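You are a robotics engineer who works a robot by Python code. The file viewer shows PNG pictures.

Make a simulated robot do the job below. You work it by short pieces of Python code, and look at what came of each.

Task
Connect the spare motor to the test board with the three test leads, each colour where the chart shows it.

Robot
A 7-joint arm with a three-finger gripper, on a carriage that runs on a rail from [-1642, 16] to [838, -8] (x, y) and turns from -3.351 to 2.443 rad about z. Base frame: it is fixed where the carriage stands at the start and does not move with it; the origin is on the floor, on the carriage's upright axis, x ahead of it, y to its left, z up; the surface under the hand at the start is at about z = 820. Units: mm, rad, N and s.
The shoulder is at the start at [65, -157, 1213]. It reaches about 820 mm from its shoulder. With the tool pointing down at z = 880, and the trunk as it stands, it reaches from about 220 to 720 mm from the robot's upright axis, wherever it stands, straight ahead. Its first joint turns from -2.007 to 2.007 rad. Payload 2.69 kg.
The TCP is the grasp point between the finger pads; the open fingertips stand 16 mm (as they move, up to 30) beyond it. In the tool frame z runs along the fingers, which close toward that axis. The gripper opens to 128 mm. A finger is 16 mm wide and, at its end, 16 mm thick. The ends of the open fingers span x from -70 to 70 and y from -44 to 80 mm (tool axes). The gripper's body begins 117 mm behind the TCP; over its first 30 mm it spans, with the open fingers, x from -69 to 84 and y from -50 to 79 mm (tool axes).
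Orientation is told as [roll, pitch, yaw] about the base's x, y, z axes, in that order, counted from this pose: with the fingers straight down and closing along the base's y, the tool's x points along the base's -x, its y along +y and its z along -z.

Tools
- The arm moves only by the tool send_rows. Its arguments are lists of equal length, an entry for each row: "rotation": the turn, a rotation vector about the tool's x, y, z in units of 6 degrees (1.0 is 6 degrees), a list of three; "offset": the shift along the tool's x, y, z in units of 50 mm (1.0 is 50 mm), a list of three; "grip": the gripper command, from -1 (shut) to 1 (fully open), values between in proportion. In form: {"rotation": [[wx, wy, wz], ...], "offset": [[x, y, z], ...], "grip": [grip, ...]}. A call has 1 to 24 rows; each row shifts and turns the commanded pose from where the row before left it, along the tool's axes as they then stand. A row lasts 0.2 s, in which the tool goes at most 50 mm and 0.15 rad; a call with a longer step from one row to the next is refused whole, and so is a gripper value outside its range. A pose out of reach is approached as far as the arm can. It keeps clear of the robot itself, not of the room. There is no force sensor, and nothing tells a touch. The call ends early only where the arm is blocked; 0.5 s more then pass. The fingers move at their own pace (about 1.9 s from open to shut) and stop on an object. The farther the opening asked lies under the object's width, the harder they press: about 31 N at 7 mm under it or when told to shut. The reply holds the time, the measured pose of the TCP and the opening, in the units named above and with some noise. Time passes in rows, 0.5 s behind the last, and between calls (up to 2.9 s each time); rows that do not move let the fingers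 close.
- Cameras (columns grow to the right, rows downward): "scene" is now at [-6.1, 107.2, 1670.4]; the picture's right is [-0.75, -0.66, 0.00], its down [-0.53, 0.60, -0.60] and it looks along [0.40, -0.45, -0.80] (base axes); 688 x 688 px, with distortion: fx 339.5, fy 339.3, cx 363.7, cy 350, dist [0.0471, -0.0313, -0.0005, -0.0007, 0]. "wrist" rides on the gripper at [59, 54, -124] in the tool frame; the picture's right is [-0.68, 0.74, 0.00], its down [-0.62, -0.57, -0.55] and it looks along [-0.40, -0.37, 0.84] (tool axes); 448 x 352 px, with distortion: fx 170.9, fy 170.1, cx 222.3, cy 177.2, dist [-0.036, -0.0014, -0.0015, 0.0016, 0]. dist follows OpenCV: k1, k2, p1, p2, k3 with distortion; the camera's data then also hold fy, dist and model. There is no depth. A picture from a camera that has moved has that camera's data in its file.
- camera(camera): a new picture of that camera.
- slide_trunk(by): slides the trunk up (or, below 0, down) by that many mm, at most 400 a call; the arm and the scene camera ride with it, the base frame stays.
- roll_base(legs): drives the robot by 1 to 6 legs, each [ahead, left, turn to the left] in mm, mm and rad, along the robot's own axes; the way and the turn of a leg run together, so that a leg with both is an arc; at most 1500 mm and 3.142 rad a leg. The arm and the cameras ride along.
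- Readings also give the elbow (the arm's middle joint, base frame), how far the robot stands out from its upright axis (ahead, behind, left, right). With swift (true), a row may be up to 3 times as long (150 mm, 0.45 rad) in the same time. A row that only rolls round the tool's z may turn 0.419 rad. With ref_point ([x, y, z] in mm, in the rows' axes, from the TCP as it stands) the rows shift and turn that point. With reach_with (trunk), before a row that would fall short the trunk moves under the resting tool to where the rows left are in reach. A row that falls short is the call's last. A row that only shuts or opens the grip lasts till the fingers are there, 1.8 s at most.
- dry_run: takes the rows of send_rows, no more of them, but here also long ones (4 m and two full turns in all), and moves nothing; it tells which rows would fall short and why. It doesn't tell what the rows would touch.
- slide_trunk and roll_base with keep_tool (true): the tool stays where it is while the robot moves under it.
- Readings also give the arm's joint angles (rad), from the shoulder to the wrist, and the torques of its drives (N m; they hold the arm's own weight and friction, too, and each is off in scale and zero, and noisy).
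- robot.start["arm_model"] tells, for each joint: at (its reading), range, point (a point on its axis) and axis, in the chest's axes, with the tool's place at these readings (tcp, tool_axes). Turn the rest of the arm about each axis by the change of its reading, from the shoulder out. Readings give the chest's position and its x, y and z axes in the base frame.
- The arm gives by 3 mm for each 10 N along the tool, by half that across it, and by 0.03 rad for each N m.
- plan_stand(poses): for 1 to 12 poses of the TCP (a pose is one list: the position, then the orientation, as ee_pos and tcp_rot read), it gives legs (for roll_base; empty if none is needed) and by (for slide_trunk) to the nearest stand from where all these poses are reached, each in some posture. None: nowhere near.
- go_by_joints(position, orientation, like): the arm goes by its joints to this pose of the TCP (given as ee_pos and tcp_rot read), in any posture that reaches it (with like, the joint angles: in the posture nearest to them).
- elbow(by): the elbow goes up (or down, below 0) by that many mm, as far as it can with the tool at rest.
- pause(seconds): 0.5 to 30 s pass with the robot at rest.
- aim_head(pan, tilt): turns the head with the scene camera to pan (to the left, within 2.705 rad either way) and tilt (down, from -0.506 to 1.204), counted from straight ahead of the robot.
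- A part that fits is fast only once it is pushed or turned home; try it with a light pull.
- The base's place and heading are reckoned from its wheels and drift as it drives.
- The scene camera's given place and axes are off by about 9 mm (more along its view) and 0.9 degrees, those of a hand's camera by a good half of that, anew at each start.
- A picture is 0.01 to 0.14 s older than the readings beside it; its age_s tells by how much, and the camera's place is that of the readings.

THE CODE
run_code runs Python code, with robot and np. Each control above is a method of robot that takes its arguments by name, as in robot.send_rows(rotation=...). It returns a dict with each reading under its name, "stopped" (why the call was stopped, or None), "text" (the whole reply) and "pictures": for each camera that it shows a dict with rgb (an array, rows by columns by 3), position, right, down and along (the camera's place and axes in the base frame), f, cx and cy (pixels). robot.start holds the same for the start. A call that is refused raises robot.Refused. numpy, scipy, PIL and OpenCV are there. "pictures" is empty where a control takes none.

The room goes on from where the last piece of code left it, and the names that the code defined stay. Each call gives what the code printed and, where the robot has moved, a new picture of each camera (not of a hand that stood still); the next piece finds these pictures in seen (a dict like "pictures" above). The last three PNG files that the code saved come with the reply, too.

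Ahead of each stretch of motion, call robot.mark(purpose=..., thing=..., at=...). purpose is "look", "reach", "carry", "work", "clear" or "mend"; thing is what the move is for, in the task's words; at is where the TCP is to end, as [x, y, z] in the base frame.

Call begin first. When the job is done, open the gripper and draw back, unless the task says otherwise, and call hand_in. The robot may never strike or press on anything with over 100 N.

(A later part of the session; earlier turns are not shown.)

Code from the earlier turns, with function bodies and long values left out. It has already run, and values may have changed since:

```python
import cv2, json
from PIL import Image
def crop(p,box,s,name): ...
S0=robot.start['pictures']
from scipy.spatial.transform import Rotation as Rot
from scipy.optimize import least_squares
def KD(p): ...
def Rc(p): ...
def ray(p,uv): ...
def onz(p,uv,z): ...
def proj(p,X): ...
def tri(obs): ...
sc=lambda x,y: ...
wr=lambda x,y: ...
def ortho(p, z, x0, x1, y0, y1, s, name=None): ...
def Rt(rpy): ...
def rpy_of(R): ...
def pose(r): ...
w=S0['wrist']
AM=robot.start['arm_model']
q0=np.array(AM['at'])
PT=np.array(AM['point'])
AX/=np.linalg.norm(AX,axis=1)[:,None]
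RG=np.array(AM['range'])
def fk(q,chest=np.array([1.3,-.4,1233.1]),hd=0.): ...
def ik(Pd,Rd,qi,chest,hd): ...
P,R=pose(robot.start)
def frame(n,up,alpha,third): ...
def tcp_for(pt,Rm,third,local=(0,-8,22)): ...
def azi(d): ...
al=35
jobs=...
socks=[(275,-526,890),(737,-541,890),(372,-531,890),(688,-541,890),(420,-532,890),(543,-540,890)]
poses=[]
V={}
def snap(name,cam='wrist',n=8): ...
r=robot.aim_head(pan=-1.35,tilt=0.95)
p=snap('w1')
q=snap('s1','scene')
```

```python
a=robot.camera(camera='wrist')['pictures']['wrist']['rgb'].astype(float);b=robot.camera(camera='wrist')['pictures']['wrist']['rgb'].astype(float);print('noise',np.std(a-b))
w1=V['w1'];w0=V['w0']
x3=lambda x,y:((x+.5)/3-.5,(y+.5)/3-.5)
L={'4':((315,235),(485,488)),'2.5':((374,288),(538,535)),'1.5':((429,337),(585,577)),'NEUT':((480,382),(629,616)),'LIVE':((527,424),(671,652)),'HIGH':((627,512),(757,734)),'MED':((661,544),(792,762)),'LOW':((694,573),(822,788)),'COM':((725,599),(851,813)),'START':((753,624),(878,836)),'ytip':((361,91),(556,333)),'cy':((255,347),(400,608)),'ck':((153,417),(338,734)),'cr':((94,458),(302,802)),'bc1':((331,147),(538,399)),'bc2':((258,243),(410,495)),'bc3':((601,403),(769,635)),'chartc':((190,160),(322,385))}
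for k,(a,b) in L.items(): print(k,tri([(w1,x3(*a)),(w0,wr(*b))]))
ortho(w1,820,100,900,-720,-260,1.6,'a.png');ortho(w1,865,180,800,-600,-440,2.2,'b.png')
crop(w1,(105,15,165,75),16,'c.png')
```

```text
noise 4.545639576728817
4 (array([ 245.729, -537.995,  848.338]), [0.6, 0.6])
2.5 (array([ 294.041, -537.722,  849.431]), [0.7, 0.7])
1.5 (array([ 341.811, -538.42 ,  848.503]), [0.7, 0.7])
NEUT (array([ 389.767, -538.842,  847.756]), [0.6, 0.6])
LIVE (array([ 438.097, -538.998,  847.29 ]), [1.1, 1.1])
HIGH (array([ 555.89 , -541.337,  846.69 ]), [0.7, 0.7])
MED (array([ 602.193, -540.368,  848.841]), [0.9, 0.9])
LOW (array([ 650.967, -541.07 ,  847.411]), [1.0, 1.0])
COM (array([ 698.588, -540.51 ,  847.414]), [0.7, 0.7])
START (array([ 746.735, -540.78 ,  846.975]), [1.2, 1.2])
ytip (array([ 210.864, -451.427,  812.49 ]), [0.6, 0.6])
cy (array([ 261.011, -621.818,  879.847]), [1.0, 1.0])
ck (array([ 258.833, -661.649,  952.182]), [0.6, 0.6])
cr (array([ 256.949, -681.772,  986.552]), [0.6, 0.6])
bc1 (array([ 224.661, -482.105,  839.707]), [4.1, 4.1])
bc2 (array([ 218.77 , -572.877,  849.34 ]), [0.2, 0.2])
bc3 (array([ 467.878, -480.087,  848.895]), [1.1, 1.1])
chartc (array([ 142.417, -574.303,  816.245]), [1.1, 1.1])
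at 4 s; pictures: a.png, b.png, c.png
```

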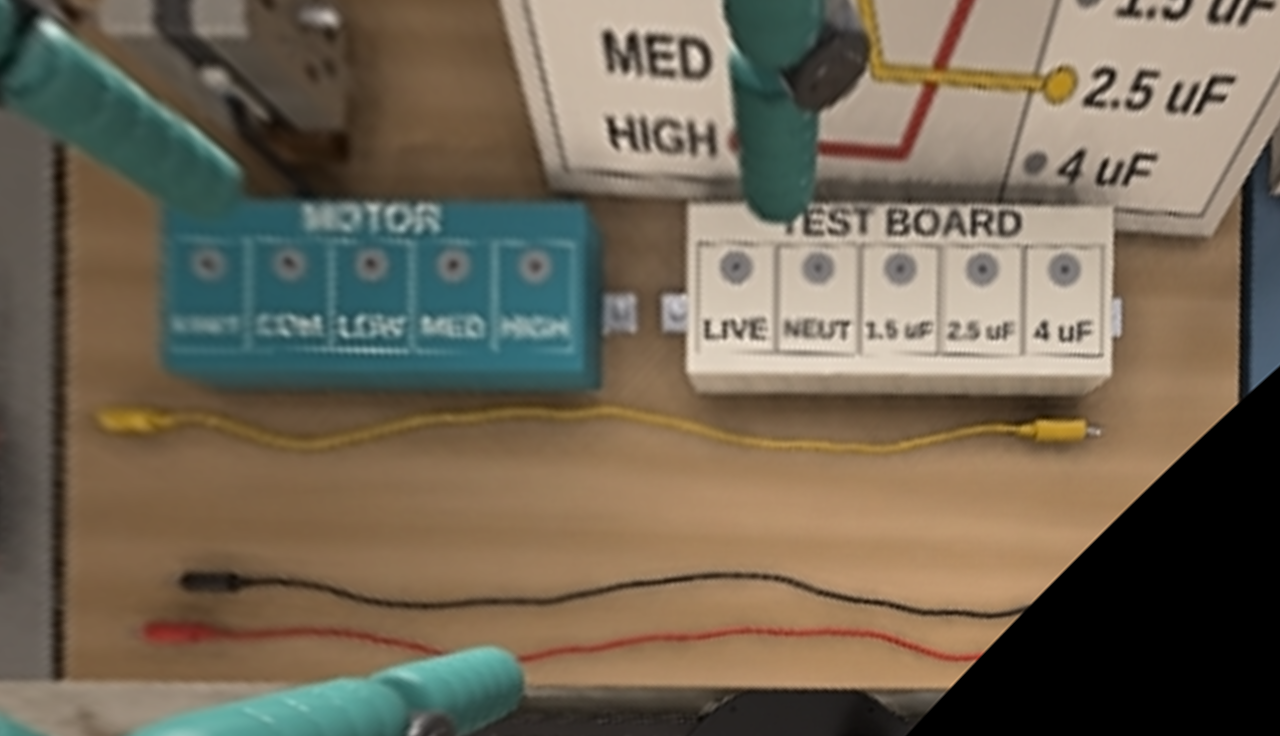

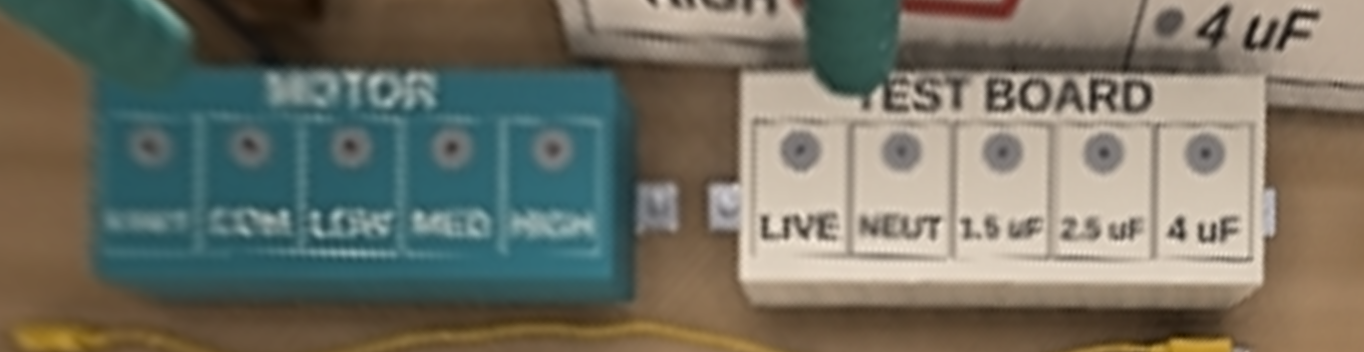

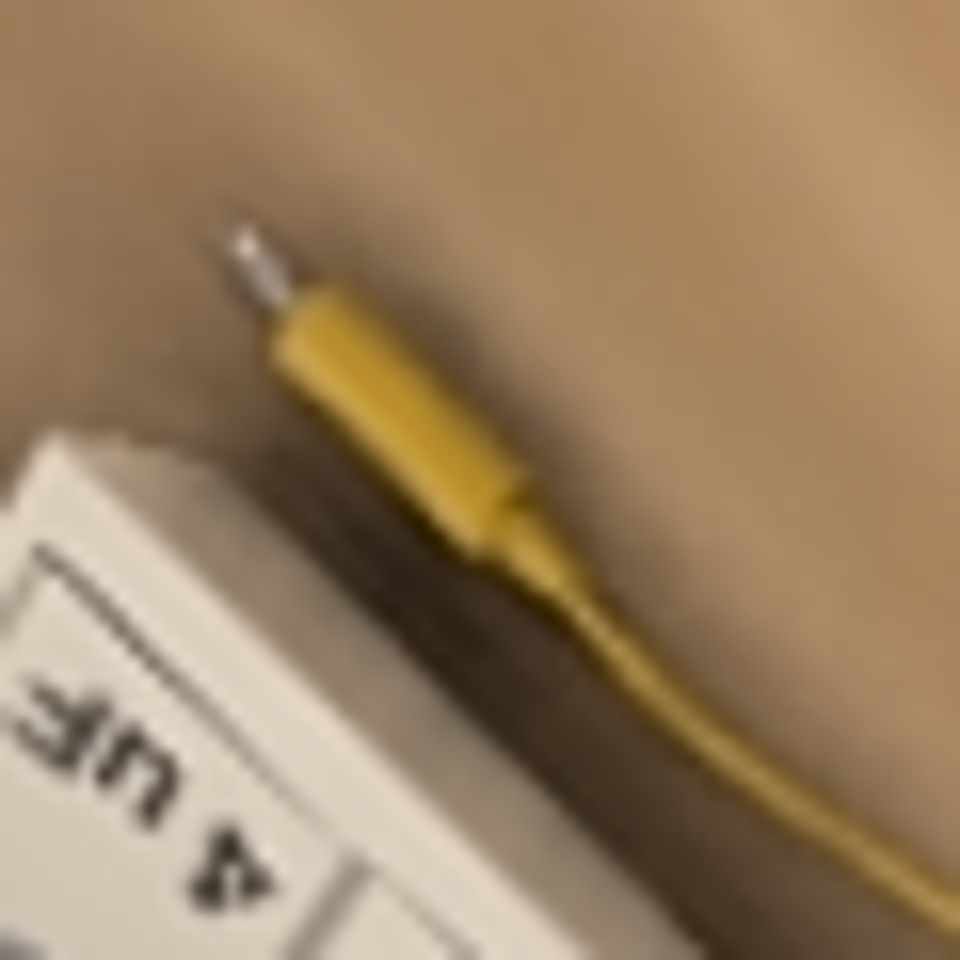

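```python
from scipy.spatial.transform import Slerp
from scipy.interpolate import CubicSpline,PchipInterpolator
print(seen['wrist']['position'],w1['position'],r['pictures']['wrist']['position'] if 'wrist' in r['pictures'] else None)
print(repr(w1['position']),repr(seen['wrist']['right']),repr(seen['wrist']['along']))
P_,R_=np.array([73.3,-398.3,1129.5]),Rt([0,0,0])
Pf,Rf,_=fk(q0);print(Pf,Rf.T@(w0['position']-Pf))
CAMR=Rf.T@Rc(w0);CAMP=np.array([59.,54.4,-124.4])
def toolpose(p):
    Rm=Rc(p)@CAMR.T;return np.array(p['position'])-Rm@CAMP,Rm
print(toolpose(w1)[0],rpy_of(toolpose(w1)[1]))
def G(wd): return float(np.clip(2*wd/128-1,-1,1))
def path(P0,R0_,wps,step=35.,rstep=0.12,ease=True,nmin=1):
    """smooth path through way poses; returns list of poses"""
    Ps=np.array([P0]+[x[0] for x in wps],float);Rs=Rot.from_matrix([R0_]+[x[1] for x in wps])
    d=[max(np.linalg.norm(Ps[i+1]-Ps[i])/step,(Rs[i].inv()*Rs[i+1]).magnitude()/rstep,1e-3) for i in range(len(Ps)-1)]
    t=np.r_[0,np.cumsum(d)];n=max(int(np.ceil(t[-1]))+(1 if ease and t[-1]>2 else 0),nmin)
    wts=np.ones(n)
    if ease and n>3: wts[0]=wts[-1]=.5
    s=np.cumsum(wts)/wts.sum()*t[-1];s[-1]=t[-1]
    f=PchipInterpolator(t,Ps);sl=Slerp(t,Rs)
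    return [(f(u),sl(u).as_matrix()) for u in s]
def rows(P0,R0_,ps,grip):
    ro=[];of=[];p,rm=P0,R0_
    for pp,rr in ps:
        of.append((rm.T@(pp-p)/50).tolist());ro.append((Rot.from_matrix(rm.T@rr).as_rotvec()/np.radians(6)).tolist());p,rm=pp,rr
    g=list(grip) if hasattr(grip,'__len__') else [grip]*len(ps)
    return dict(rotation=ro,offset=of,grip=[float(x) for x in g])
def here(): return toolpose(robot.camera(camera='wrist')['pictures']['wrist'])
Pc,Rn=here()
Rg=frame((-1,0,0),(0,0,1),35,330);Pg=tcp_for((210,-315,828),Rg,330)
sl=Slerp([0,1],Rot.from_matrix([Rn,Rg]))
wps=[(np.array([350,-385,1010.]),sl(.5).as_matrix()),(np.array([260,-330,915.]),sl(.9).as_matrix()),(Pg+[0,0,30],Rg),(Pg,Rg)]
ps=path(Pc,Rn,wps);print(len(ps),Pg)
print(robot.dry_run(**rows(Pc,Rn,ps,G(33)))['text'])
```

```text
[ 403.4 -346.3 1253.5] [ 403.4 -346.3 1253.5] None
array([ 403.4, -346.3, 1253.5]) array([ 0.682,  0.731, -0.001]) array([ 0.401, -0.375, -0.836])
[  74.5 -398.4 1129.4] [  60.017   55.582 -124.7  ]
[ 461.81  -401.286 1129.079] [-0.001  0.001 -0.008]
13 [ 223.433 -315.     847.172]
every row is in reach
at 4 s; pictures: scene, wrist
```

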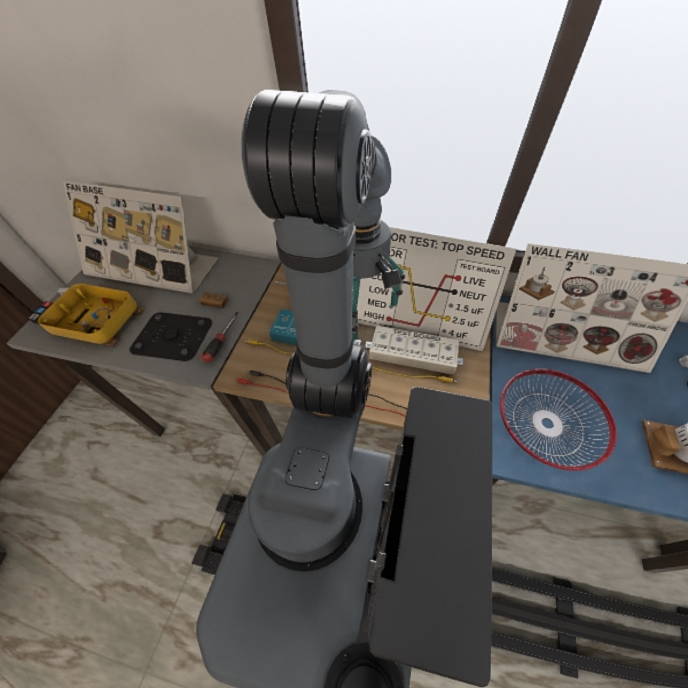

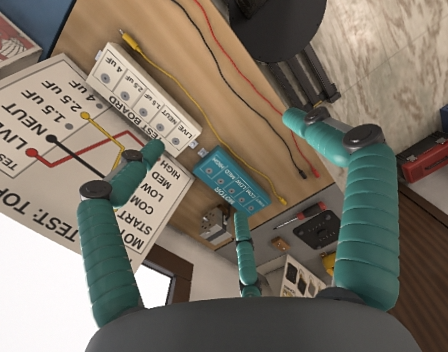

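```python
LOG=[]
def go(wps,grip,step=35.,rstep=0.12,ease=True,nmin=1,show=True,dry=False,start=None,**kw):
    Pc,Rn=here() if start is None else start
    ps=path(Pc,Rn,wps,step,rstep,ease,nmin)
    if callable(grip): grip=[grip((i+1)/len(ps)) for i in range(len(ps))]
    a=rows(Pc,Rn,ps,grip)
    if dry: print(len(ps),robot.dry_run(**a)['text']);return
    r=robot.send_rows(**a,**kw)
    Pm,Rm=here();LOG.append((r['ee_pos'],r['tcp_rot'],Pm,Rm,r['joint angles'],r['joint torques'],r['gripper_width']))
    if show:
        print('rows',len(ps),'stopped',r['stopped'],'t',r['clock'],'ee',r['ee_pos'],'w',r['gripper_width'])
        print(' cam-tcp',Pm,'err',Pm-wps[-1][0],'rot err deg',np.degrees(Rot.from_matrix(Rm@wps[-1][1].T).as_rotvec()))
        print(' q',r['joint angles'],'tau',r['joint torques'],'chest',r['chest position'])
    return r
robot.mark(purpose='reach',thing='red test lead, plug for the test board',at=Pg.tolist())
r=go([wps[0]],G(33),step=25)
p=snap('w2');crop(p,(0,0,448,352),3,'a.png')
```

```text
rows 8 stopped None t 6.0 ee [348.9, -384.6, 1011.0] w 32.4
 cam-tcp [ 350.622 -385.684 1010.916] err [ 0.622 -0.684  0.916] rot err deg [-0.118  0.031  0.14 ]
 q [1.216, 0.468, 0.403, 2.58, -1.663, 0.541, -0.094] tau [0.07, 0.27, -7.64, -2.16, -0.12, 0.83, 0.02] chest [392.4, -3.2, 1231.4]
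at 6 s; pictures: scene, wrist, a.png
```

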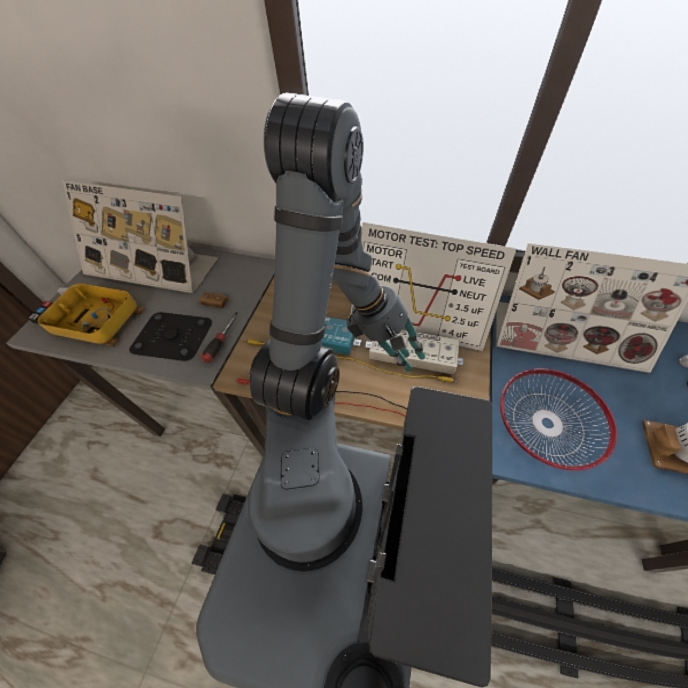

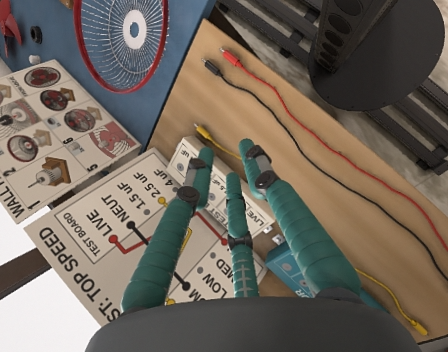

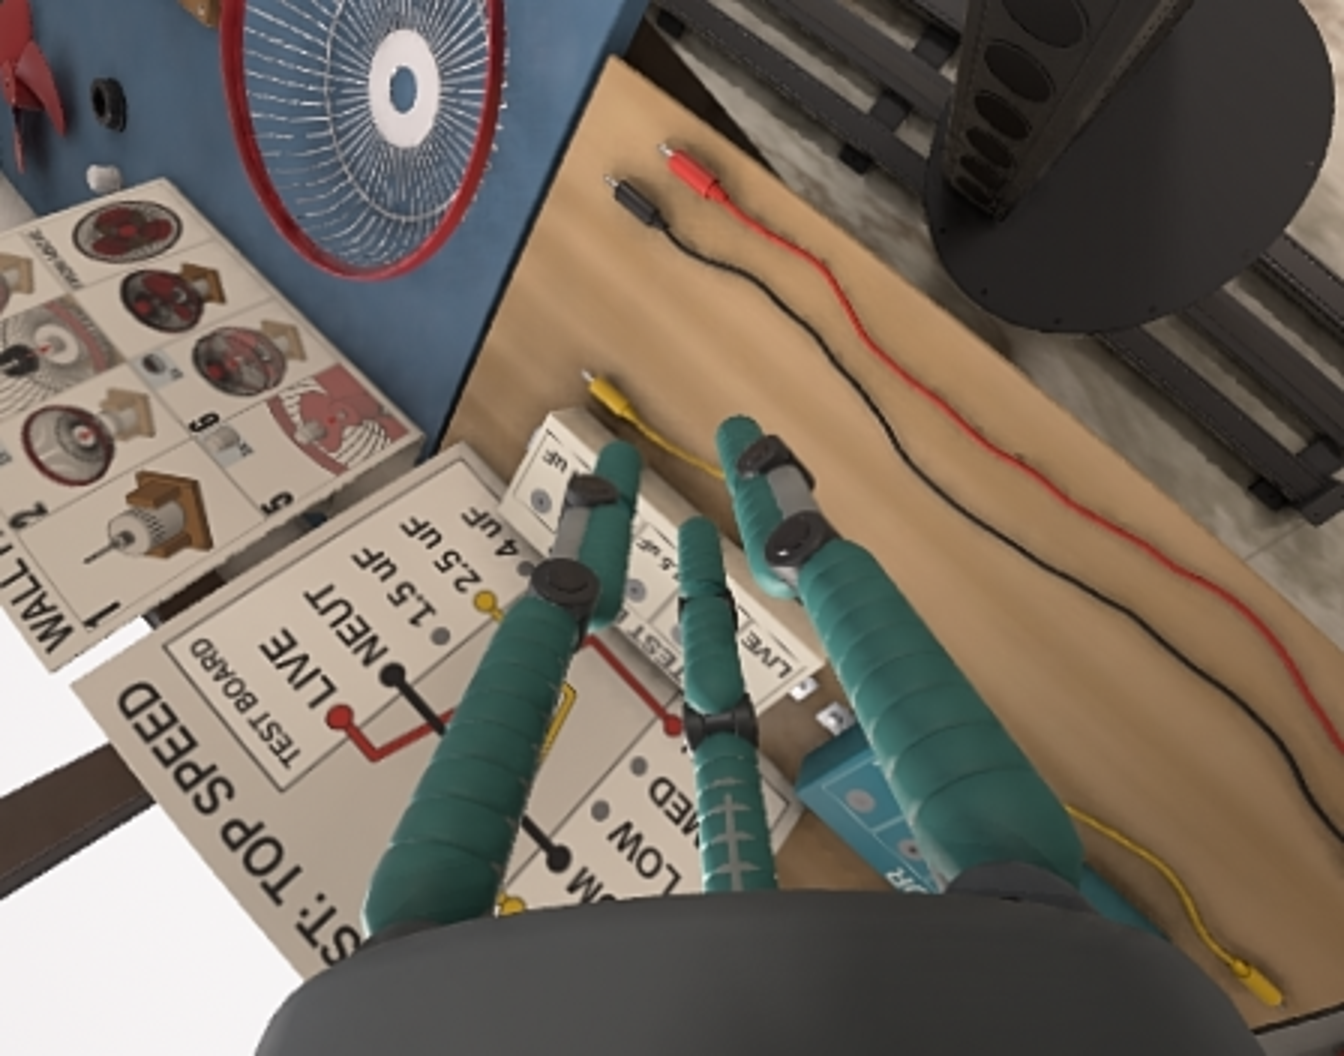

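```python
w2=V['w2']
for k,a,b in [('rtip',(661,147),(744,132)),('ktip',(606,177),(668,140)),('ytip',(584,372),(556,333))]: print(k,tri([(w2,x3(*a)),(w0,wr(*b))]))
print(onz(w2,x3(708,186),816),onz(w2,x3(675,160),816))
r=go([(np.array([250,-320,905.]),sl(.93).as_matrix())],G(33),step=25)
p=snap('w3');crop(p,(0,0,448,352),3,'a.png')
```

```text
rtip (array([ 183.58 , -311.746,  822.438]), [1.1, 1.1])
ktip (array([ 161.046, -341.995,  824.237]), [1.4, 1.4])
ytip (array([ 208.062, -450.432,  819.685]), [1.3, 1.3])
[ 217.919 -314.119  816.   ] [ 191.809 -313.87   816.   ]
rows 8 stopped None t 8.6 ee [249.6, -319.7, 904.8] w 32.4
 cam-tcp [ 249.961 -318.062  905.337] err [-0.039  1.938  0.337] rot err deg [ 0.033  0.029 -0.11 ]
 q [0.843, 1.148, 1.183, 2.393, -2.625, 1.332, 0.559] tau [0.61, -0.01, -10.76, 0.4, 0.5, 1.32, 0.02] chest [391.9, -3.6, 1230.5]
at 9 s; pictures: scene, wrist, a.png
```

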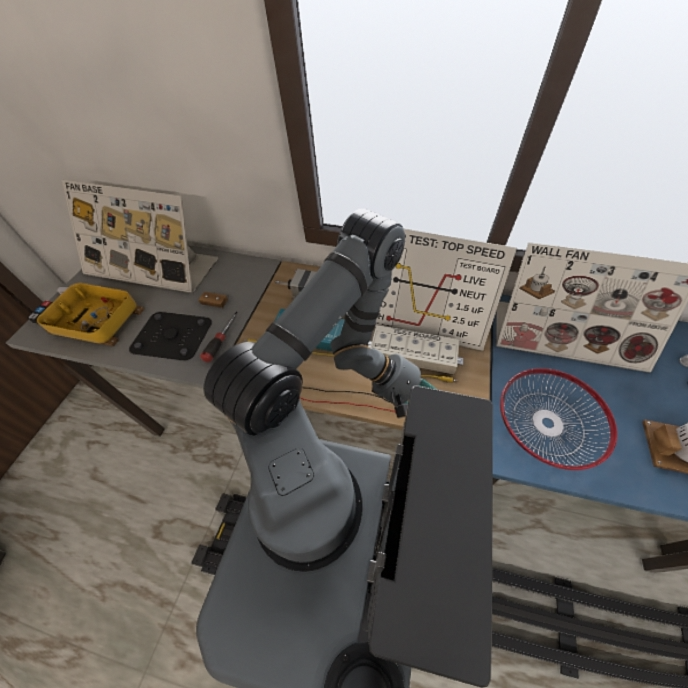

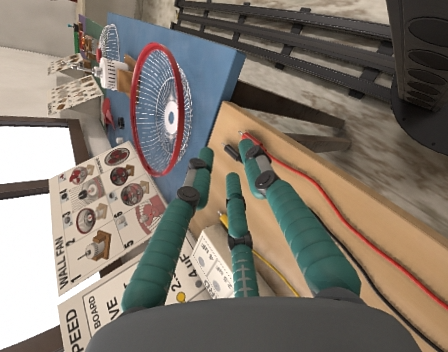

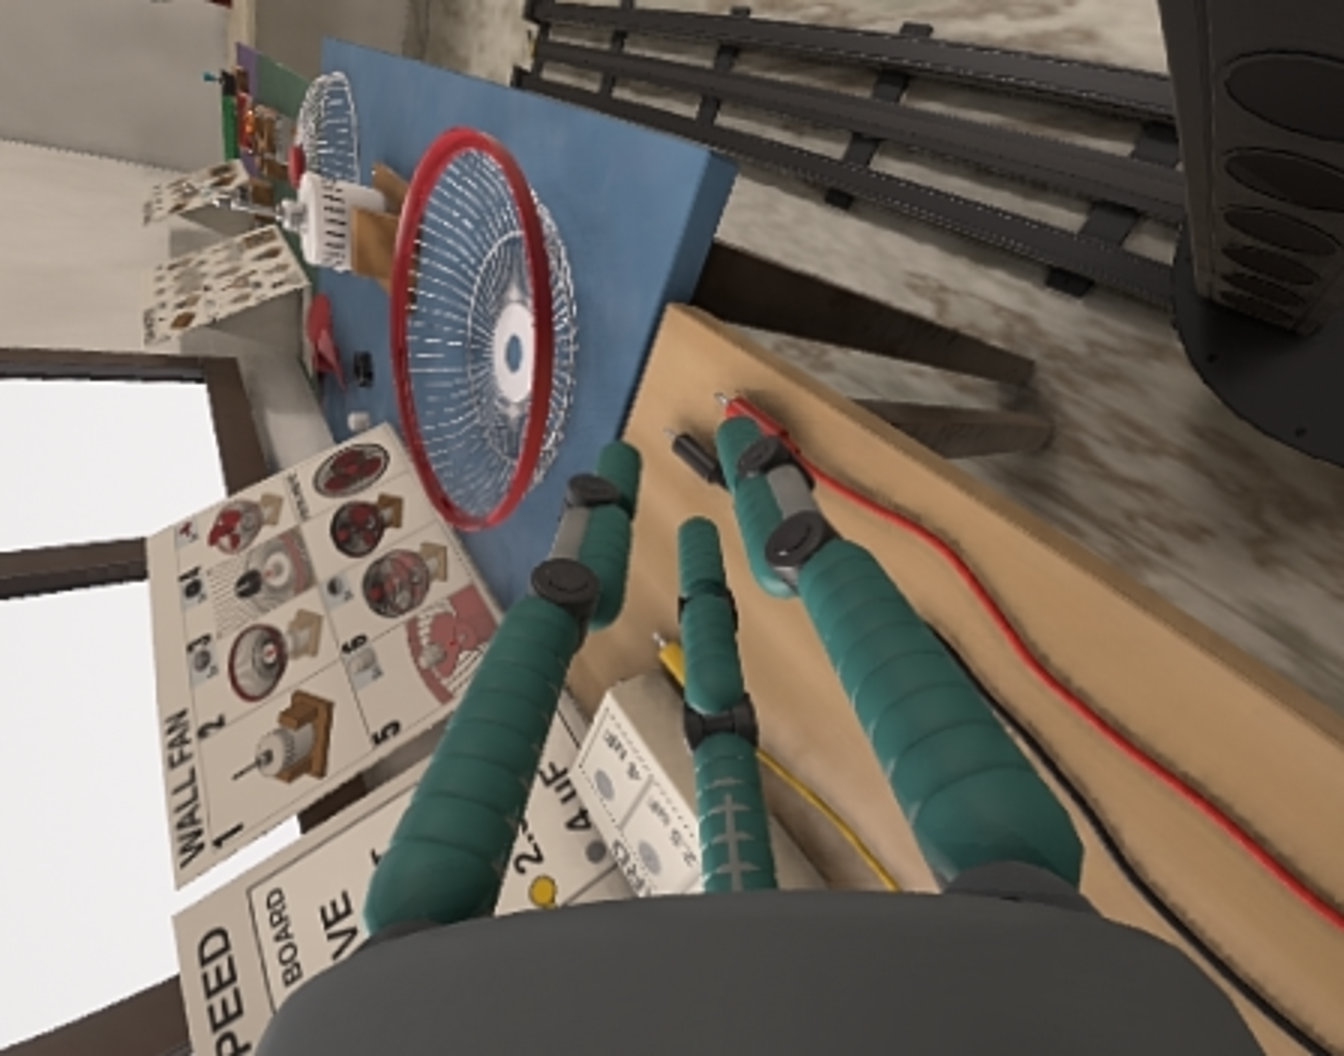

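```python
w3=V['w3']
# commanded pose chain
C=(np.array([461.9,-401.3,1129.4]),Rt([0,0,-0.0072]))
V['w1']['cmd']=C
def chain(C,A,B):
    M=C[1]@A[1].T;return (C[0]+M@(B[0]-A[0]),M@B[1])
C=chain(C,toolpose(w1),wps[0]);V['w2']['cmd']=C
C=chain(C,toolpose(w2),(np.array([250,-320,905.]),sl(.93).as_matrix()));V['w3']['cmd']=C
V['w0']['cmd']=(np.array([73.2,-398,1129.5]),Rt([0,0,0]))
for k in('w1','w2','w3'):
    c=V[k]['cmd'];t=toolpose(V[k]);print(k,c[0],t[0]-c[0],np.degrees(Rot.from_matrix(t[1]@c[1].T).as_rotvec()))
def gmask(kind):
    m=np.full((352*3,448*3),255,np.uint8)
    polys=[[(240,1056),(280,940),(430,900),(750,875),(1000,880),(1200,950),(1290,1056)]]
    if kind=='open': polys+=[[(270,1000),(215,600),(235,530),(350,445),(470,400),(510,440),(440,560),(350,640),(445,930)],[(690,625),(750,625),(800,900),(710,900)],[(835,340),(880,305),(1150,360),(1210,480),(1215,950),(940,900),(990,840),(1025,510),(920,450)]]
    else: polys+=[[(345,950),(380,840),(520,560),(565,470),(610,425),(660,440),(645,620),(590,660),(510,930)],[(660,490),(730,490),(795,900),(690,900)],[(690,410),(750,400),(820,450),(850,530),(1100,820),(1110,930),(920,900),(780,610),(740,600)]]
    for pl in polys: cv2.fillPoly(m,[np.array(pl,np.int32)],0)
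    m=cv2.resize(m,(448,352),interpolation=cv2.INTER_AREA);m[:2]=0;m[-2:]=0;m[:,:2]=0;m[:,-2:]=0
    return (m>250).astype(np.uint8)
for k in('w0','w1'): V[k]['mask']=gmask('open')
for k in('w2','w3'): V[k]['mask']=gmask('n')
def rect(p,O,e1,e2,W,H,s):
    U,Vv=np.meshgrid(np.arange(W*s)/s,np.arange(H*s)/s);X=O+U[...,None]*e1+Vv[...,None]*e2
    Y=(X.reshape(-1,3)-p['position'])@Rc(p);ok=(Y[:,2]>1)&(np.hypot(Y[:,0],Y[:,1])<2.1*Y[:,2])
    uv=proj(p,X.reshape(-1,3));uv[~ok]=-100;uv=uv.reshape(U.shape+(2,)).astype(np.float32)
    im=cv2.remap(p['f32'],uv[...,0],uv[...,1],cv2.INTER_CUBIC)
    m=cv2.remap(p['mask'],uv[...,0],uv[...,1],cv2.INTER_NEAREST) if 'mask' in p else None
    return im,m,uv
a=tri([(w1,x3(94,458)),(w2,x3(340,718)),(w0,wr(302,802))])[0];b=tri([(w1,x3(255,347)),(w2,x3(486,602)),(w0,wr(400,608))])[0];c=tri([(w1,x3(153,417)),(w2,x3(392,675))])[0]
print(a,b,c,tri([(w2,x3(675,724)),(w1,x3(473,478))]),tri([(w2,x3(567,690)),(w1,x3(370,445))]),tri([(w2,x3(375,755)),(w1,x3(155,497)),(w0,wr(348,832))]))
for uv2,uv3 in [((163,178),(388,423)),((58,672),(178,888)),((128,230),(351,470)),((160,298),(360,528)),((238,362),(396,587)),((75,678),(174,915)),((615,58),(673,307)),((404,90),(515,353))]:
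    print(uv2,tri([(w2,x3(*uv2)),(w3,x3(*uv3))]))
```

```text
w1 [ 461.9 -401.3 1129.4] [-0.09   0.014 -0.321] [-0.05   0.067 -0.054]
w2 [ 350.214 -385.015 1010.204] [ 0.408 -0.668  0.712] [-0.168  0.098  0.086]
w3 [ 249.872 -318.871  904.309] [0.09  0.809 1.028] [-0.134  0.127 -0.024]
[ 256.014 -680.701  987.169] [ 260.014 -620.732  881.873] [ 255.092 -666.104  949.007] (array([ 435.299, -629.971,  827.782]), [3.4, 3.4]) (array([ 354.219, -634.587,  875.696]), [5.2, 5.2]) (array([ 291.357, -682.771,  986.159]), [2.8, 2.4, 0.7])
(163, 178) (array([-329.151, -603.724,  815.369]), [1.6, 1.6])
(58, 672) (array([  94.512, -752.562, 1071.424]), [3.5, 3.5])
(128, 230) (array([-261.458, -630.072,  873.395]), [1.8, 1.8])
(160, 298) (array([-175.016, -649.392,  884.052]), [0.4, 0.4])
(238, 362) (array([ -62.276, -638.651,  877.798]), [0.7, 0.7])
(75, 678) (array([ 125.693, -718.401, 1071.262]), [1.8, 1.8])
(615, 58) (array([ 121.293, -288.911,  810.997]), [2.0, 2.0])
(404, 90) (array([ -31.987, -380.419,  811.273]), [2.3, 2.3])
at 9 s; pictures: none, as the robot has not moved
```

```python
def un(v): v=np.array(v,float);return v/np.linalg.norm(v)
e1=un([415,-27,0]);e2=np.array([0,0,1.])*np.cos(np.radians(29.5))+np.cross(e1,[0,0,1])*np.sin(np.radians(29.5))
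PL={'chart':(np.array([142,-574,816.]),e1,e2,416,295),
    'fan':(np.array([-329,-604,815.]),np.array([1,0,0.]),un([0,-148,256]),425,295),
    'top':(np.array([215,-580,851.]),np.array([1,0,0.]),np.array([0,1,0.]),565,105)}
def gray(im): return (im@np.array([.3,.55,.15],np.float32)).astype(np.float32)
def match_plane(names,pl,s=1.0,half=14,srch=16,thr=.8,maxc=150):
    O,a,b,W,H=pl;Rr={}
    for k in names:
        im,m,uv=rect(V[k],O-srch*a-srch*b,a,b,W+2*srch,H+2*srch,s)
        du=np.gradient(uv,axis=1);dv=np.gradient(uv,axis=0);J=np.stack([du,dv],-1);sv=np.linalg.svd(J,compute_uv=False)[...,1]
        Rr[k]=(cv2.GaussianBlur(gray(im),(0,0),1.2),cv2.erode(m,np.ones((2*half+3,)*2,np.uint8)),uv,sv)
    best=np.argmax([Rr[k][3]*Rr[k][1] for k in names],0);tr=[]
    for i,k in enumerate(names):
        g,m,uv,sv=Rr[k];mm=((best==i)&(m>0)).astype(np.uint8);e=half+srch+1;mm[:e]=0;mm[-e:]=0;mm[:,:e]=0;mm[:,-e:]=0
        cs=cv2.goodFeaturesToTrack(g,maxc,.03,13,mask=mm,blockSize=11)
        if cs is None: continue
        for x,y in cs[:,0].astype(int):
            T=g[y-half:y+half+1,x-half:x+half+1];t={k:uv[y,x].astype(float)}
            for k2 in names:
                g2,m2,uv2,sv2=Rr[k2]
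                if k2==k or not m2[y,x] or sv2[y,x]<.13: continue
                sg=max(0,(.55/sv2[y,x])**2-(.55/sv[y,x])**2)**.5
                T2=cv2.GaussianBlur(g,(0,0),sg)[y-half:y+half+1,x-half:x+half+1] if sg>.3 else T
                c=cv2.matchTemplate(g2[y-half-srch:y+half+srch+1,x-half-srch:x+half+srch+1],T2,cv2.TM_CCOEFF_NORMED)
                j,i2=np.unravel_index(c.argmax(),c.shape)
                if c.max()<thr or min(j,i2)==0 or max(j,i2)==2*srch or not m2[y+j-srch,x+i2-srch]: continue
                gq=np.array([c[j,i2+1]-c[j,i2-1],c[j+1,i2]-c[j-1,i2]])/2
                hx=(c[j+1,i2+1]-c[j+1,i2-1]-c[j-1,i2+1]+c[j-1,i2-1])/4
                Hh=np.array([[c[j,i2+1]+c[j,i2-1]-2*c[j,i2],hx],[hx,c[j+1,i2]+c[j-1,i2]-2*c[j,i2]]])
                if np.linalg.eigvalsh(Hh)[1]>-.006: continue
                d=-np.linalg.solve(Hh,gq);xx,yy=x+i2-srch+d[0],y+j-srch+d[1]
                t[k2]=np.array([cv2.getRectSubPix(np.ascontiguousarray(uv2[...,c_]),(1,1),(xx,yy))[0,0] for c_ in(0,1)],float)
            if len(t)>1: tr.append(t)
    return tr
names=['w0','w1','w2','w3'];TR=[]
for k,pl in PL.items():
    t=match_plane(names,pl);print(k,len(t),{n:sum(n in x for x in t) for n in names});TR+=[(k,x) for x in t]
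Image.fromarray(np.vstack([np.hstack([np.clip(rect(V[k],*PL[pl][:3],425,295,1)[0],0,255).astype(np.uint8)[::-1,::-1] for k in names]) for pl in('chart','fan')])).save('a.png')
```

```text
chart 56 {'w0': 56, 'w1': 34, 'w2': 47, 'w3': 4}
fan 95 {'w0': 46, 'w1': 0, 'w2': 87, 'w3': 90}
top 38 {'w0': 35, 'w1': 38, 'w2': 3, 'w3': 6}
at 9 s; pictures: a.png
```

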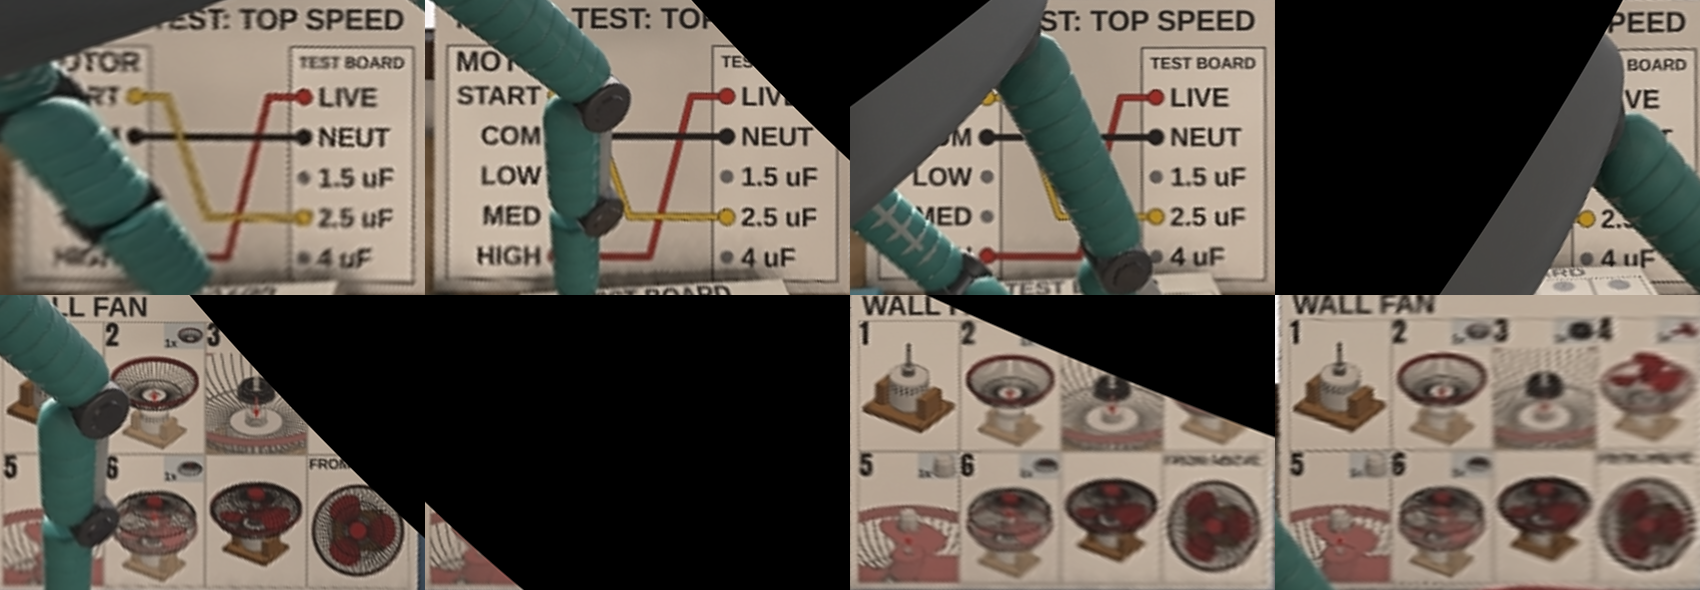

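```python
from scipy.sparse import lil_matrix
def grid_crop(p,c,h,s):
    x0,y0=int(c[0])-h,int(c[1])-h
    im=np.array(Image.fromarray(p['rgb']).crop((x0,y0,x0+2*h,y0+2*h)).resize((2*h*s,2*h*s),Image.BICUBIC))
    for x in range(x0,x0+2*h):
        if x%5==0:
            X=int((x-x0+.5)*s);cv2.line(im,(X,0),(X,6),(255,255,255),1);cv2.putText(im,str(x),(X-12,18),0,.38,(255,255,255),1)
    for y in range(y0,y0+2*h):
        if y%5==0:
            Y=int((y-y0+.5)*s);cv2.line(im,(0,Y),(6,Y),(255,255,255),1);cv2.putText(im,str(y),(8,Y+4),0,.38,(255,255,255),1)
    return im
MAN=[('m',{'w0':wr(744,132),'w2':x3(661,147),'w3':x3(718,396)}),('m',{'w0':wr(668,140),'w2':x3(606,177),'w3':x3(667,429)}),('m',{'w0':wr(556,333),'w1':x3(361,91),'w2':x3(584,372),'w3':x3(656,636)}),('m',{'w2':x3(615,57),'w3':x3(672,305)})]
NOM={k:(Rc(V[k]),np.array(V[k]['position'])) for k in names}
HE=np.zeros(6)
def campose(T,he):
    return T[0]+T[1]@(CAMP+he[:3]),T[1]@Rot.from_rotvec(he[3:]/1000).as_matrix()@CAMR
Kw,Dw=KD(w0)
def pj(Y):
    x=Y[:,0]/Y[:,2];y=Y[:,1]/Y[:,2];r2=x*x+y*y;k1,k2,p1,p2,_=Dw;f=1+k1*r2+k2*r2*r2
    return np.stack([Kw[0,0]*(x*f+2*p1*x*y+p2*(r2+2*x*x))+Kw[0,2],Kw[1,1]*(y*f+p1*(r2+2*y*y)+2*p2*x*y)+Kw[1,2]],1)
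def pert(T,d): return T[0]+d[:3],Rot.from_rotvec(d[3:]/1000).as_matrix()@T[1]
def ba(names,tracks,sig=.2,extra=None):
    nv=len(names);oi=[];ov=[];uv=[];wt=[]
    for i,(g,t) in enumerate(tracks):
        for k,u in t.items():
            if k in names: oi.append(i);ov.append(names.index(k));uv.append(u);wt.append(1/(.5 if g=='m' else sig))
    oi,ov,uv,wt=map(np.array,(oi,ov,uv,wt));X0=np.array([tri([(V[k],u) for k,u in t.items() if k in names])[0] for g,t in tracks])
    grp={g:np.array([i for i,(h,_) in enumerate(tracks) if h==g]) for g in('chart','fan','top')}
    n0=6+6*nv+7
    def f(x):
        he=x[:6];d=x[6:6+6*nv].reshape(nv,6);pp=x[6+6*nv:n0];X=x[n0:].reshape(-1,3);Y=np.zeros((len(oi),3));pr=[]
        for j,k in enumerate(names):
            c,Rm=campose(pert(V[k]['cmd'],d[j]),he);Y[ov==j]=(X[oi[ov==j]]-c)@Rm
            pr.append(d[j]/(np.array([5,5,1,1.5,1.5,6]) if k=='w0' else np.array([.6,.6,.6,1.5,1.5,1.5])))
        e=(pj(Y)-uv)*wt[:,None];nn=np.linalg.norm(e,axis=1);e=e/np.sqrt(np.sqrt(1+(nn/1.5)**2))[:,None]
        pe=[]
        for g,(a,b,c) in(('chart',pp[:3]),('fan',pp[3:6])):
            O,u1,u2=PL[g][:3];Z=X[grp[g]]-O;pe.append(Z@np.cross(u1,u2)-a-b*(Z@u1)/200-c*(Z@u2)/200)
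        pe.append(X[grp['top'],2]-pp[6]);pe=np.concatenate(pe)/.7;pe=pe/(1+(pe/2)**2)**.25
        return np.r_[e.ravel(),pe,np.ravel(pr),he/np.array([5,5,7,9,9,9]),extra(he) if extra else []]
    x=np.r_[HE,np.zeros(6*nv+6),851,X0.ravel()]
    for it in range(14):
        r0=f(x);J=np.zeros((len(r0),len(x)))
        for i in range(n0): y=x.copy();y[i]+=1e-3;J[:,i]=(f(y)-r0)/1e-3
        own=np.r_[np.repeat(oi,2),grp['chart'],grp['fan'],grp['top']].astype(int)
        for c in range(3):
            y=x.copy();y[n0+c::3]+=1e-3;dd=(f(y)-r0)/1e-3;J[np.arange(len(own)),n0+3*own+c]=dd[:len(own)]
        A=J.T@J+1e-6*np.eye(len(x));x=x-np.linalg.solve(A,J.T@r0)*(1 if it<4 else .8)
    r0=f(x);sd=np.sqrt(np.diag(np.linalg.inv(A)))
    print('he',x[:6],'sd',sd[:6],'rms',np.sqrt(np.mean(r0[:2*len(oi)]**2)),'top z',x[n0-1],sd[n0-1],'planes',x[n0-7:n0-1])
    d=x[6:6+6*nv].reshape(nv,6)
    for j,k in enumerate(names): print(' ',k,d[j])
    return x[:6],d,x[n0:].reshape(-1,3),x[n0-7:n0]
he,d,X,pp=ba(names,TR+MAN);print(X[-4:])
```

```text
he [ 6.538  1.429 -9.542 -2.478 -1.275  4.405] sd [1.819 4.568 2.555 2.094 1.92  3.045] rms 0.3623234510248733 top z 856.882034417945 3.0274875517893367 planes [ -4.912   2.548   1.351 -14.512   3.008  -0.677]
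  w0 [-0.826  1.284  0.015  0.71  -1.116  0.934]
  w1 [-0.217 -0.223 -0.145  0.157  0.273  0.044]
  w2 [ 0.388  0.261  0.168 -0.756  0.882  0.817]
  w3 [-0.143 -0.045 -0.015 -0.156 -0.045 -0.786]
[[ 179.172 -306.766  824.976]
 [ 156.057 -337.548  826.057]
 [ 204.542 -448.752  823.239]
 [ 120.567 -283.354  817.713]]
at 9 s; pictures: none, as the robot has not moved
```

```python
Image.fromarray(np.hstack([grid_crop(w3,(228,170),38,10),grid_crop(w2,(228,170),38,10)])).save('a.png')
Image.fromarray(np.hstack([grid_crop(w1,(148,153),25,10),grid_crop(w1,(243,228),25,10),grid_crop(w1,(302,122),25,10)])).save('b.png')
crop(V['s1'],(360,235,420,325),8,'c.png')
```

```text
at 9 s; pictures: a.png, b.png, c.png
```

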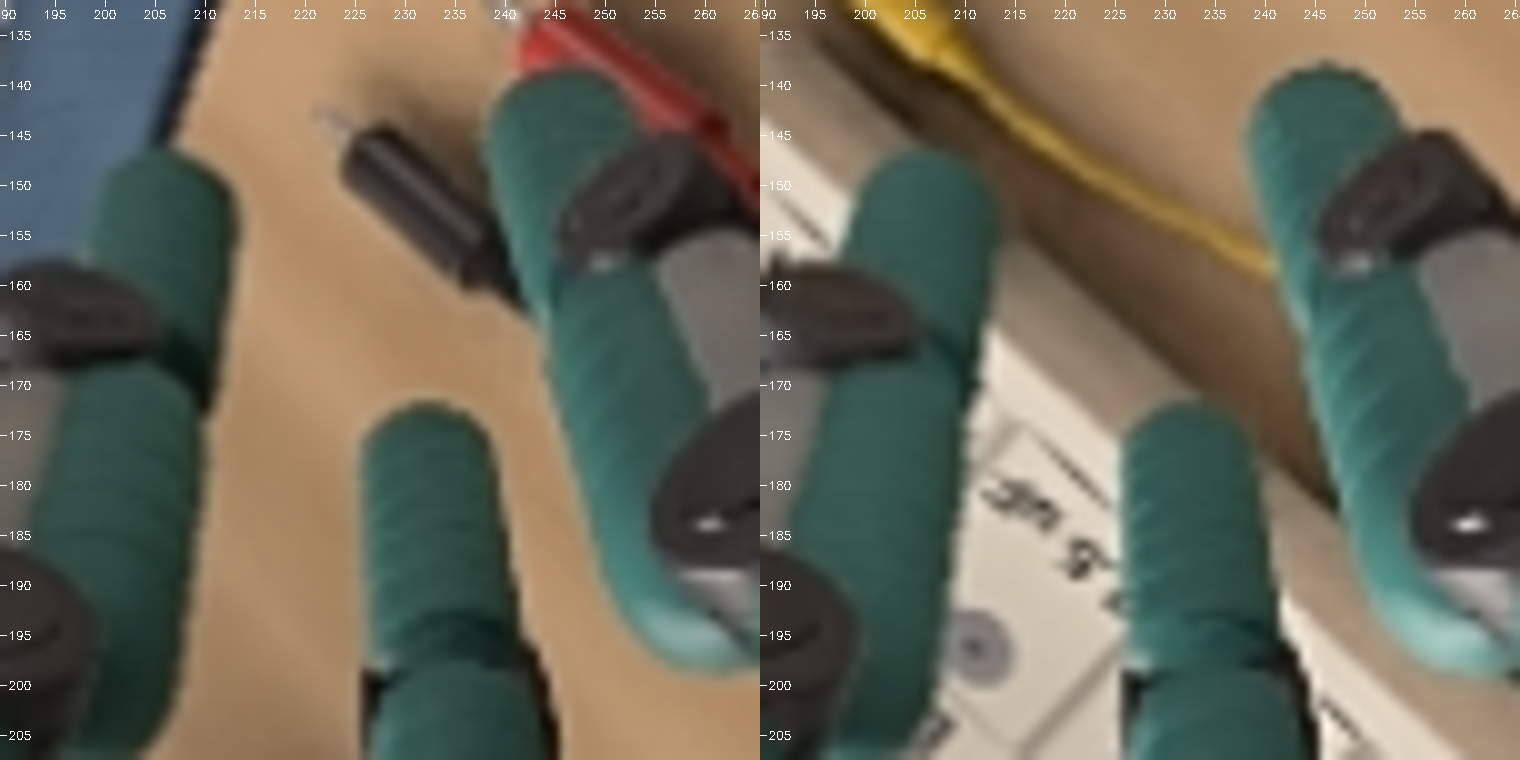

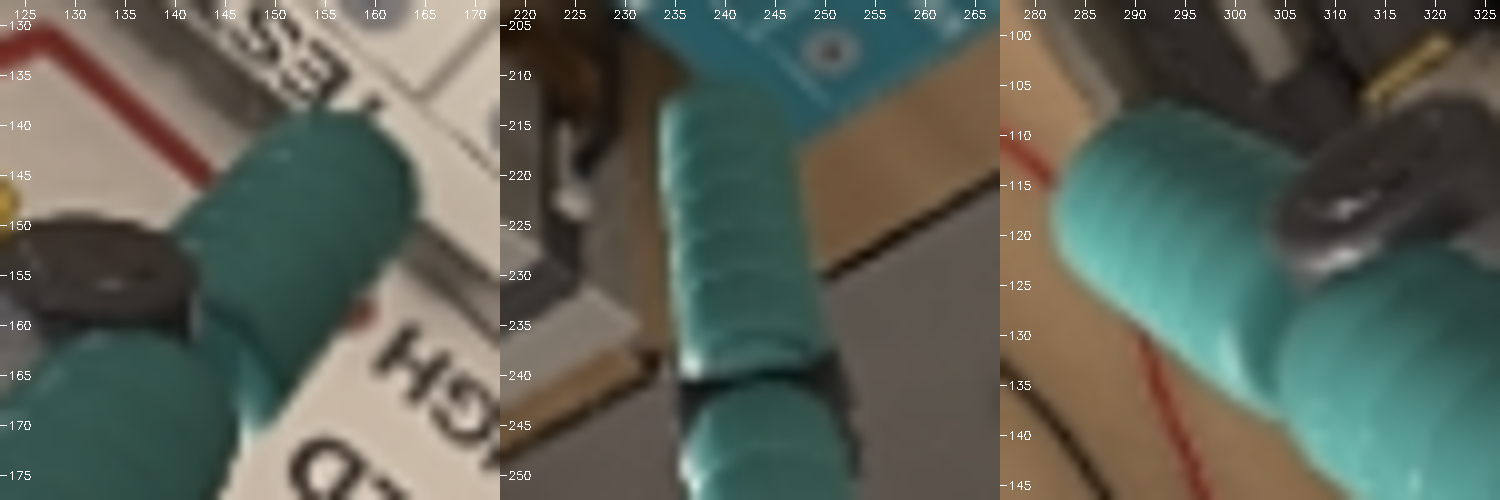

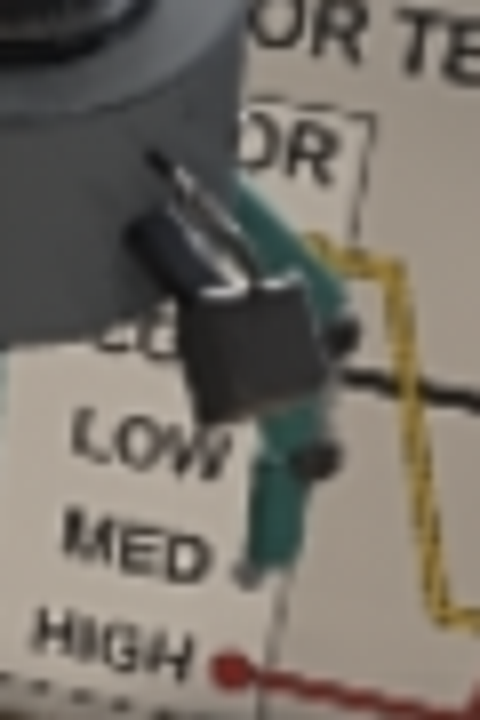

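```python
from scipy.ndimage import map_coordinates
def edge_pts(p,c,angs,r0=3,r1=14):
    out=[];im=p['f32']
    for a in np.radians(angs):
        t=np.arange(r0,r1,.1);xs=c[0]+t*np.cos(a);ys=c[1]+t*np.sin(a)
        v=np.stack([map_coordinates(im[...,k],[ys,xs],order=3) for k in range(3)],1)
        g=np.gradient(v[:,0]-0.35*v[:,1]);i=g[5:-5].argmax()+5
        out.append((xs[i],ys[i]))
    return out
SIL=[]
for p,wd,a,c,an in [(w3,32.4,330,(206.3,154),np.r_[170:250:12,285:400:12]),(w3,32.4,210,(232.3,179),np.r_[130:410:12]),(w2,32.4,90,(245.8,145.5),np.r_[130:330:12]),
                    (w1,127.9,330,(155.5,147),np.r_[190:230:10,275:430:12]),(w0,127.9,210,(240,218),np.r_[130:235:12]),(w0,127.9,90,(290.5,117),np.r_[90:150:12]),(w1,127.9,90,(290.5,117),np.r_[190:235:10])]:
    for u in edge_pts(p,c,an): SIL.append((wd,a,u))
Ncam=cv2.undistortPoints(np.array([[s[2]] for s in SIL],float),Kw,Dw)[:,0]
def sil_res(he,g):
    zt0,zt1,rho,rad,dr0,dr1,t0,t1=g
    c,Rm=campose((np.zeros(3),np.eye(3)),he);D=np.c_[Ncam,np.ones(len(Ncam))]@Rm.T;D/=np.linalg.norm(D,axis=1)[:,None];out=[]
    t=np.arange(110,240,.25)
    for (wd,a,u),d in zip(SIL,D):
        e=azi(a);op=wd>100;zt=zt0 if op else zt1;tl=(t0 if op else t1)/100
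        ax=un(np.array([0,0,1])-tl*e);O=e*(wd/2+8+(dr0 if op else dr1))+[0,0,zt]
        Q=c+t[:,None]*d-O;h=Q@ax;rr=np.linalg.norm(Q-h[:,None]*ax,axis=1)
        a1=rr-(rad-rho);a2=h+rho
        sd=np.hypot(np.maximum(a1,0),np.maximum(a2,0))+np.minimum(np.maximum(a1,a2),0)-rho
        out.append(sd.min())
    return np.array(out)
def f(x):
    return np.r_[sil_res(x[:6],x[6:])/.3,(x[:6]-he)/np.array([1.8,4.6,2.5,2,2,3]),(x[6:]-[16,29.5,4,8,0,0,0,0])/np.array([.7,1.5,3,.5,1,1,5,5])]
s=least_squares(f,np.r_[he,16,29.5,4,8,0,0,0,0],loss='soft_l1',diff_step=None,x_scale=1.)
print(s.x,np.sqrt(np.diag(np.linalg.inv(s.jac.T@s.jac))));rr=sil_res(s.x[:6],s.x[6:]);print(rr.round(1))
```

```text
[  6.921  -2.687 -10.513  -2.271  -2.209   3.05   16.112  29.365   3.12    7.53   -1.219  -0.47    2.674   0.758] [0.743 0.64  1.79  1.954 2.132 1.321 0.636 0.719 2.069 0.096 0.749 0.263 2.883 2.295]
[-0.3 -0.8 -0.5 -0.2  0.1  0.1 -0.  -0.1 -0.2 -0.2 -0.2 -0.1 -0.1 -0.1  0.1 -0.2 -0.3  0.2  0.2  0.2  0.2  0.2  0.1  0.3  0.3 -0.  -0.1 -0.2  0.2
  0.2 -0.1  0.  -0.1 -0.1 -0.1 -0.   0.3  0.  -0.2  0.5 -0.1 -0.3 -0.1  0.1  0.   0.  -0.1  0.2  0.2  0.1 -0.   0.1 -0.2  0.3 -0.2  0.1  0.1  0.1
  0.   0.3  0.3 -0.2 -0.1  0.3  2.2 -0.1 -0.1 -0.   0.   0.  -0.   3.8 -0.   0.1  0.3 -0.7 -0.2 -0.1 -0.   2.2 -0.5 -0.7  0.5  0.1 -0.4  1.5 -0.2
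  1.4 -0.4 -0.6 -0.4 -0.  -0.  -0.1]
at 9 s; pictures: none, as the robot has not moved
```

```python
HEs=s.x[:6].copy();GF=s.x[6:].copy()
# information from the finger fit alone (marginalised over finger shape)
def f2(x): return np.r_[np.clip(sil_res(x[:6],x[6:]),-.8,.8)/.35,(x[6:]-[16,29.5,4,8,0,0,0,0])/np.array([.7,1.5,3,.5,1,1,5,5])]
r0=f2(s.x);J=np.array([(f2(s.x+.05*np.eye(14)[i])-f2(s.x-.05*np.eye(14)[i]))/.1 for i in range(14)]).T
Pn=np.eye(len(r0))-J[:,6:]@np.linalg.pinv(J[:,6:]);JF=Pn@J[:,:6];rF=Pn@r0
fing=lambda h: rF+JF@(h-HEs)
def apply(names,he,d):
    for j,k in enumerate(names):
        T=pert(V[k]['cmd'],d[j]);c,Rm=campose(T,he);V[k]['T']=T;V[k]['position']=c;V[k]['right'],V[k]['down'],V[k]['along']=Rm.T
he,d,X,pp=ba(names,TR+MAN,sig=.12,extra=fing);HE=he.copy();apply(names,he,d);print(X[-4:])
SK={}
for k,(a,b) in list(L.items())[:10]:
    SK[k]=onz(w1,x3(*a),pp[-1]);print(k,SK[k],tri([(w1,x3(*a)),(w0,wr(*b))]))
def topview(p,z,c,h,s):
    return ortho(p,z,c[0]-h,c[0]+h,c[1]-h*.6,c[1]+h*.6,s)
ims=[topview(V[k],825,(200,-325),60,6) for k in('w2','w3','w0')]+[topview(V['w1'],825,(230,-450),60,6)]
Image.fromarray(np.vstack([np.hstack(ims[:2]),np.hstack(ims[2:])])).save('a.png')
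```

```text
he [  7.153  -2.497 -11.276  -2.969  -1.756   3.994] sd [0.595 0.475 0.972 1.816 1.536 1.219] rms 0.48681102461067416 top z 860.175507122129 1.3094065012329161 planes [ -4.484   2.545   1.4   -13.99    2.922  -0.616]
  w0 [ 0.711  1.763  0.03   0.62  -0.875  0.328]
  w1 [-0.177  0.036  0.006  0.639  0.418 -0.382]
  w2 [ 0.486  0.408  0.06  -0.871  0.981  0.793]
  w3 [-0.251 -0.415 -0.009  0.013  0.051 -0.715]
[[ 179.574 -310.027  828.422]
 [ 156.546 -340.723  829.489]
 [ 204.839 -451.59   826.555]
 [ 121.136 -286.684  821.134]]
4 [ 239.183 -538.241  860.176] (array([ 238.994, -538.344,  859.625]), [0.1, 0.1])
2.5 [ 287.006 -538.866  860.176] (array([ 287.228, -538.226,  860.87 ]), [0.3, 0.3])
1.5 [ 334.908 -539.316  860.176] (array([ 334.915, -539.067,  860.095]), [0.3, 0.3])
NEUT [ 382.797 -539.54   860.176] (array([ 382.78 , -539.633,  859.504]), [0.2, 0.2])
LIVE [ 430.946 -540.18   860.176] (array([ 431.012, -539.937,  859.192]), [0.6, 0.6])
HIGH [ 547.908 -540.869  860.176] (array([ 548.505, -542.62 ,  858.993]), [1.1, 1.1])
MED [ 595.33  -542.859  860.176] (array([ 594.689, -541.808,  861.283]), [0.5, 0.5])
LOW [ 643.381 -543.255  860.176] (array([ 643.322, -542.65 ,  860.016]), [0.6, 0.6])
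COM [ 690.897 -542.599  860.176] (array([ 690.789, -542.232,  860.19 ]), [0.3, 0.3])
START [ 738.82  -543.351  860.176] (array([ 738.778, -542.645,  859.909]), [0.8, 0.8])
at 9 s; pictures: a.png
```

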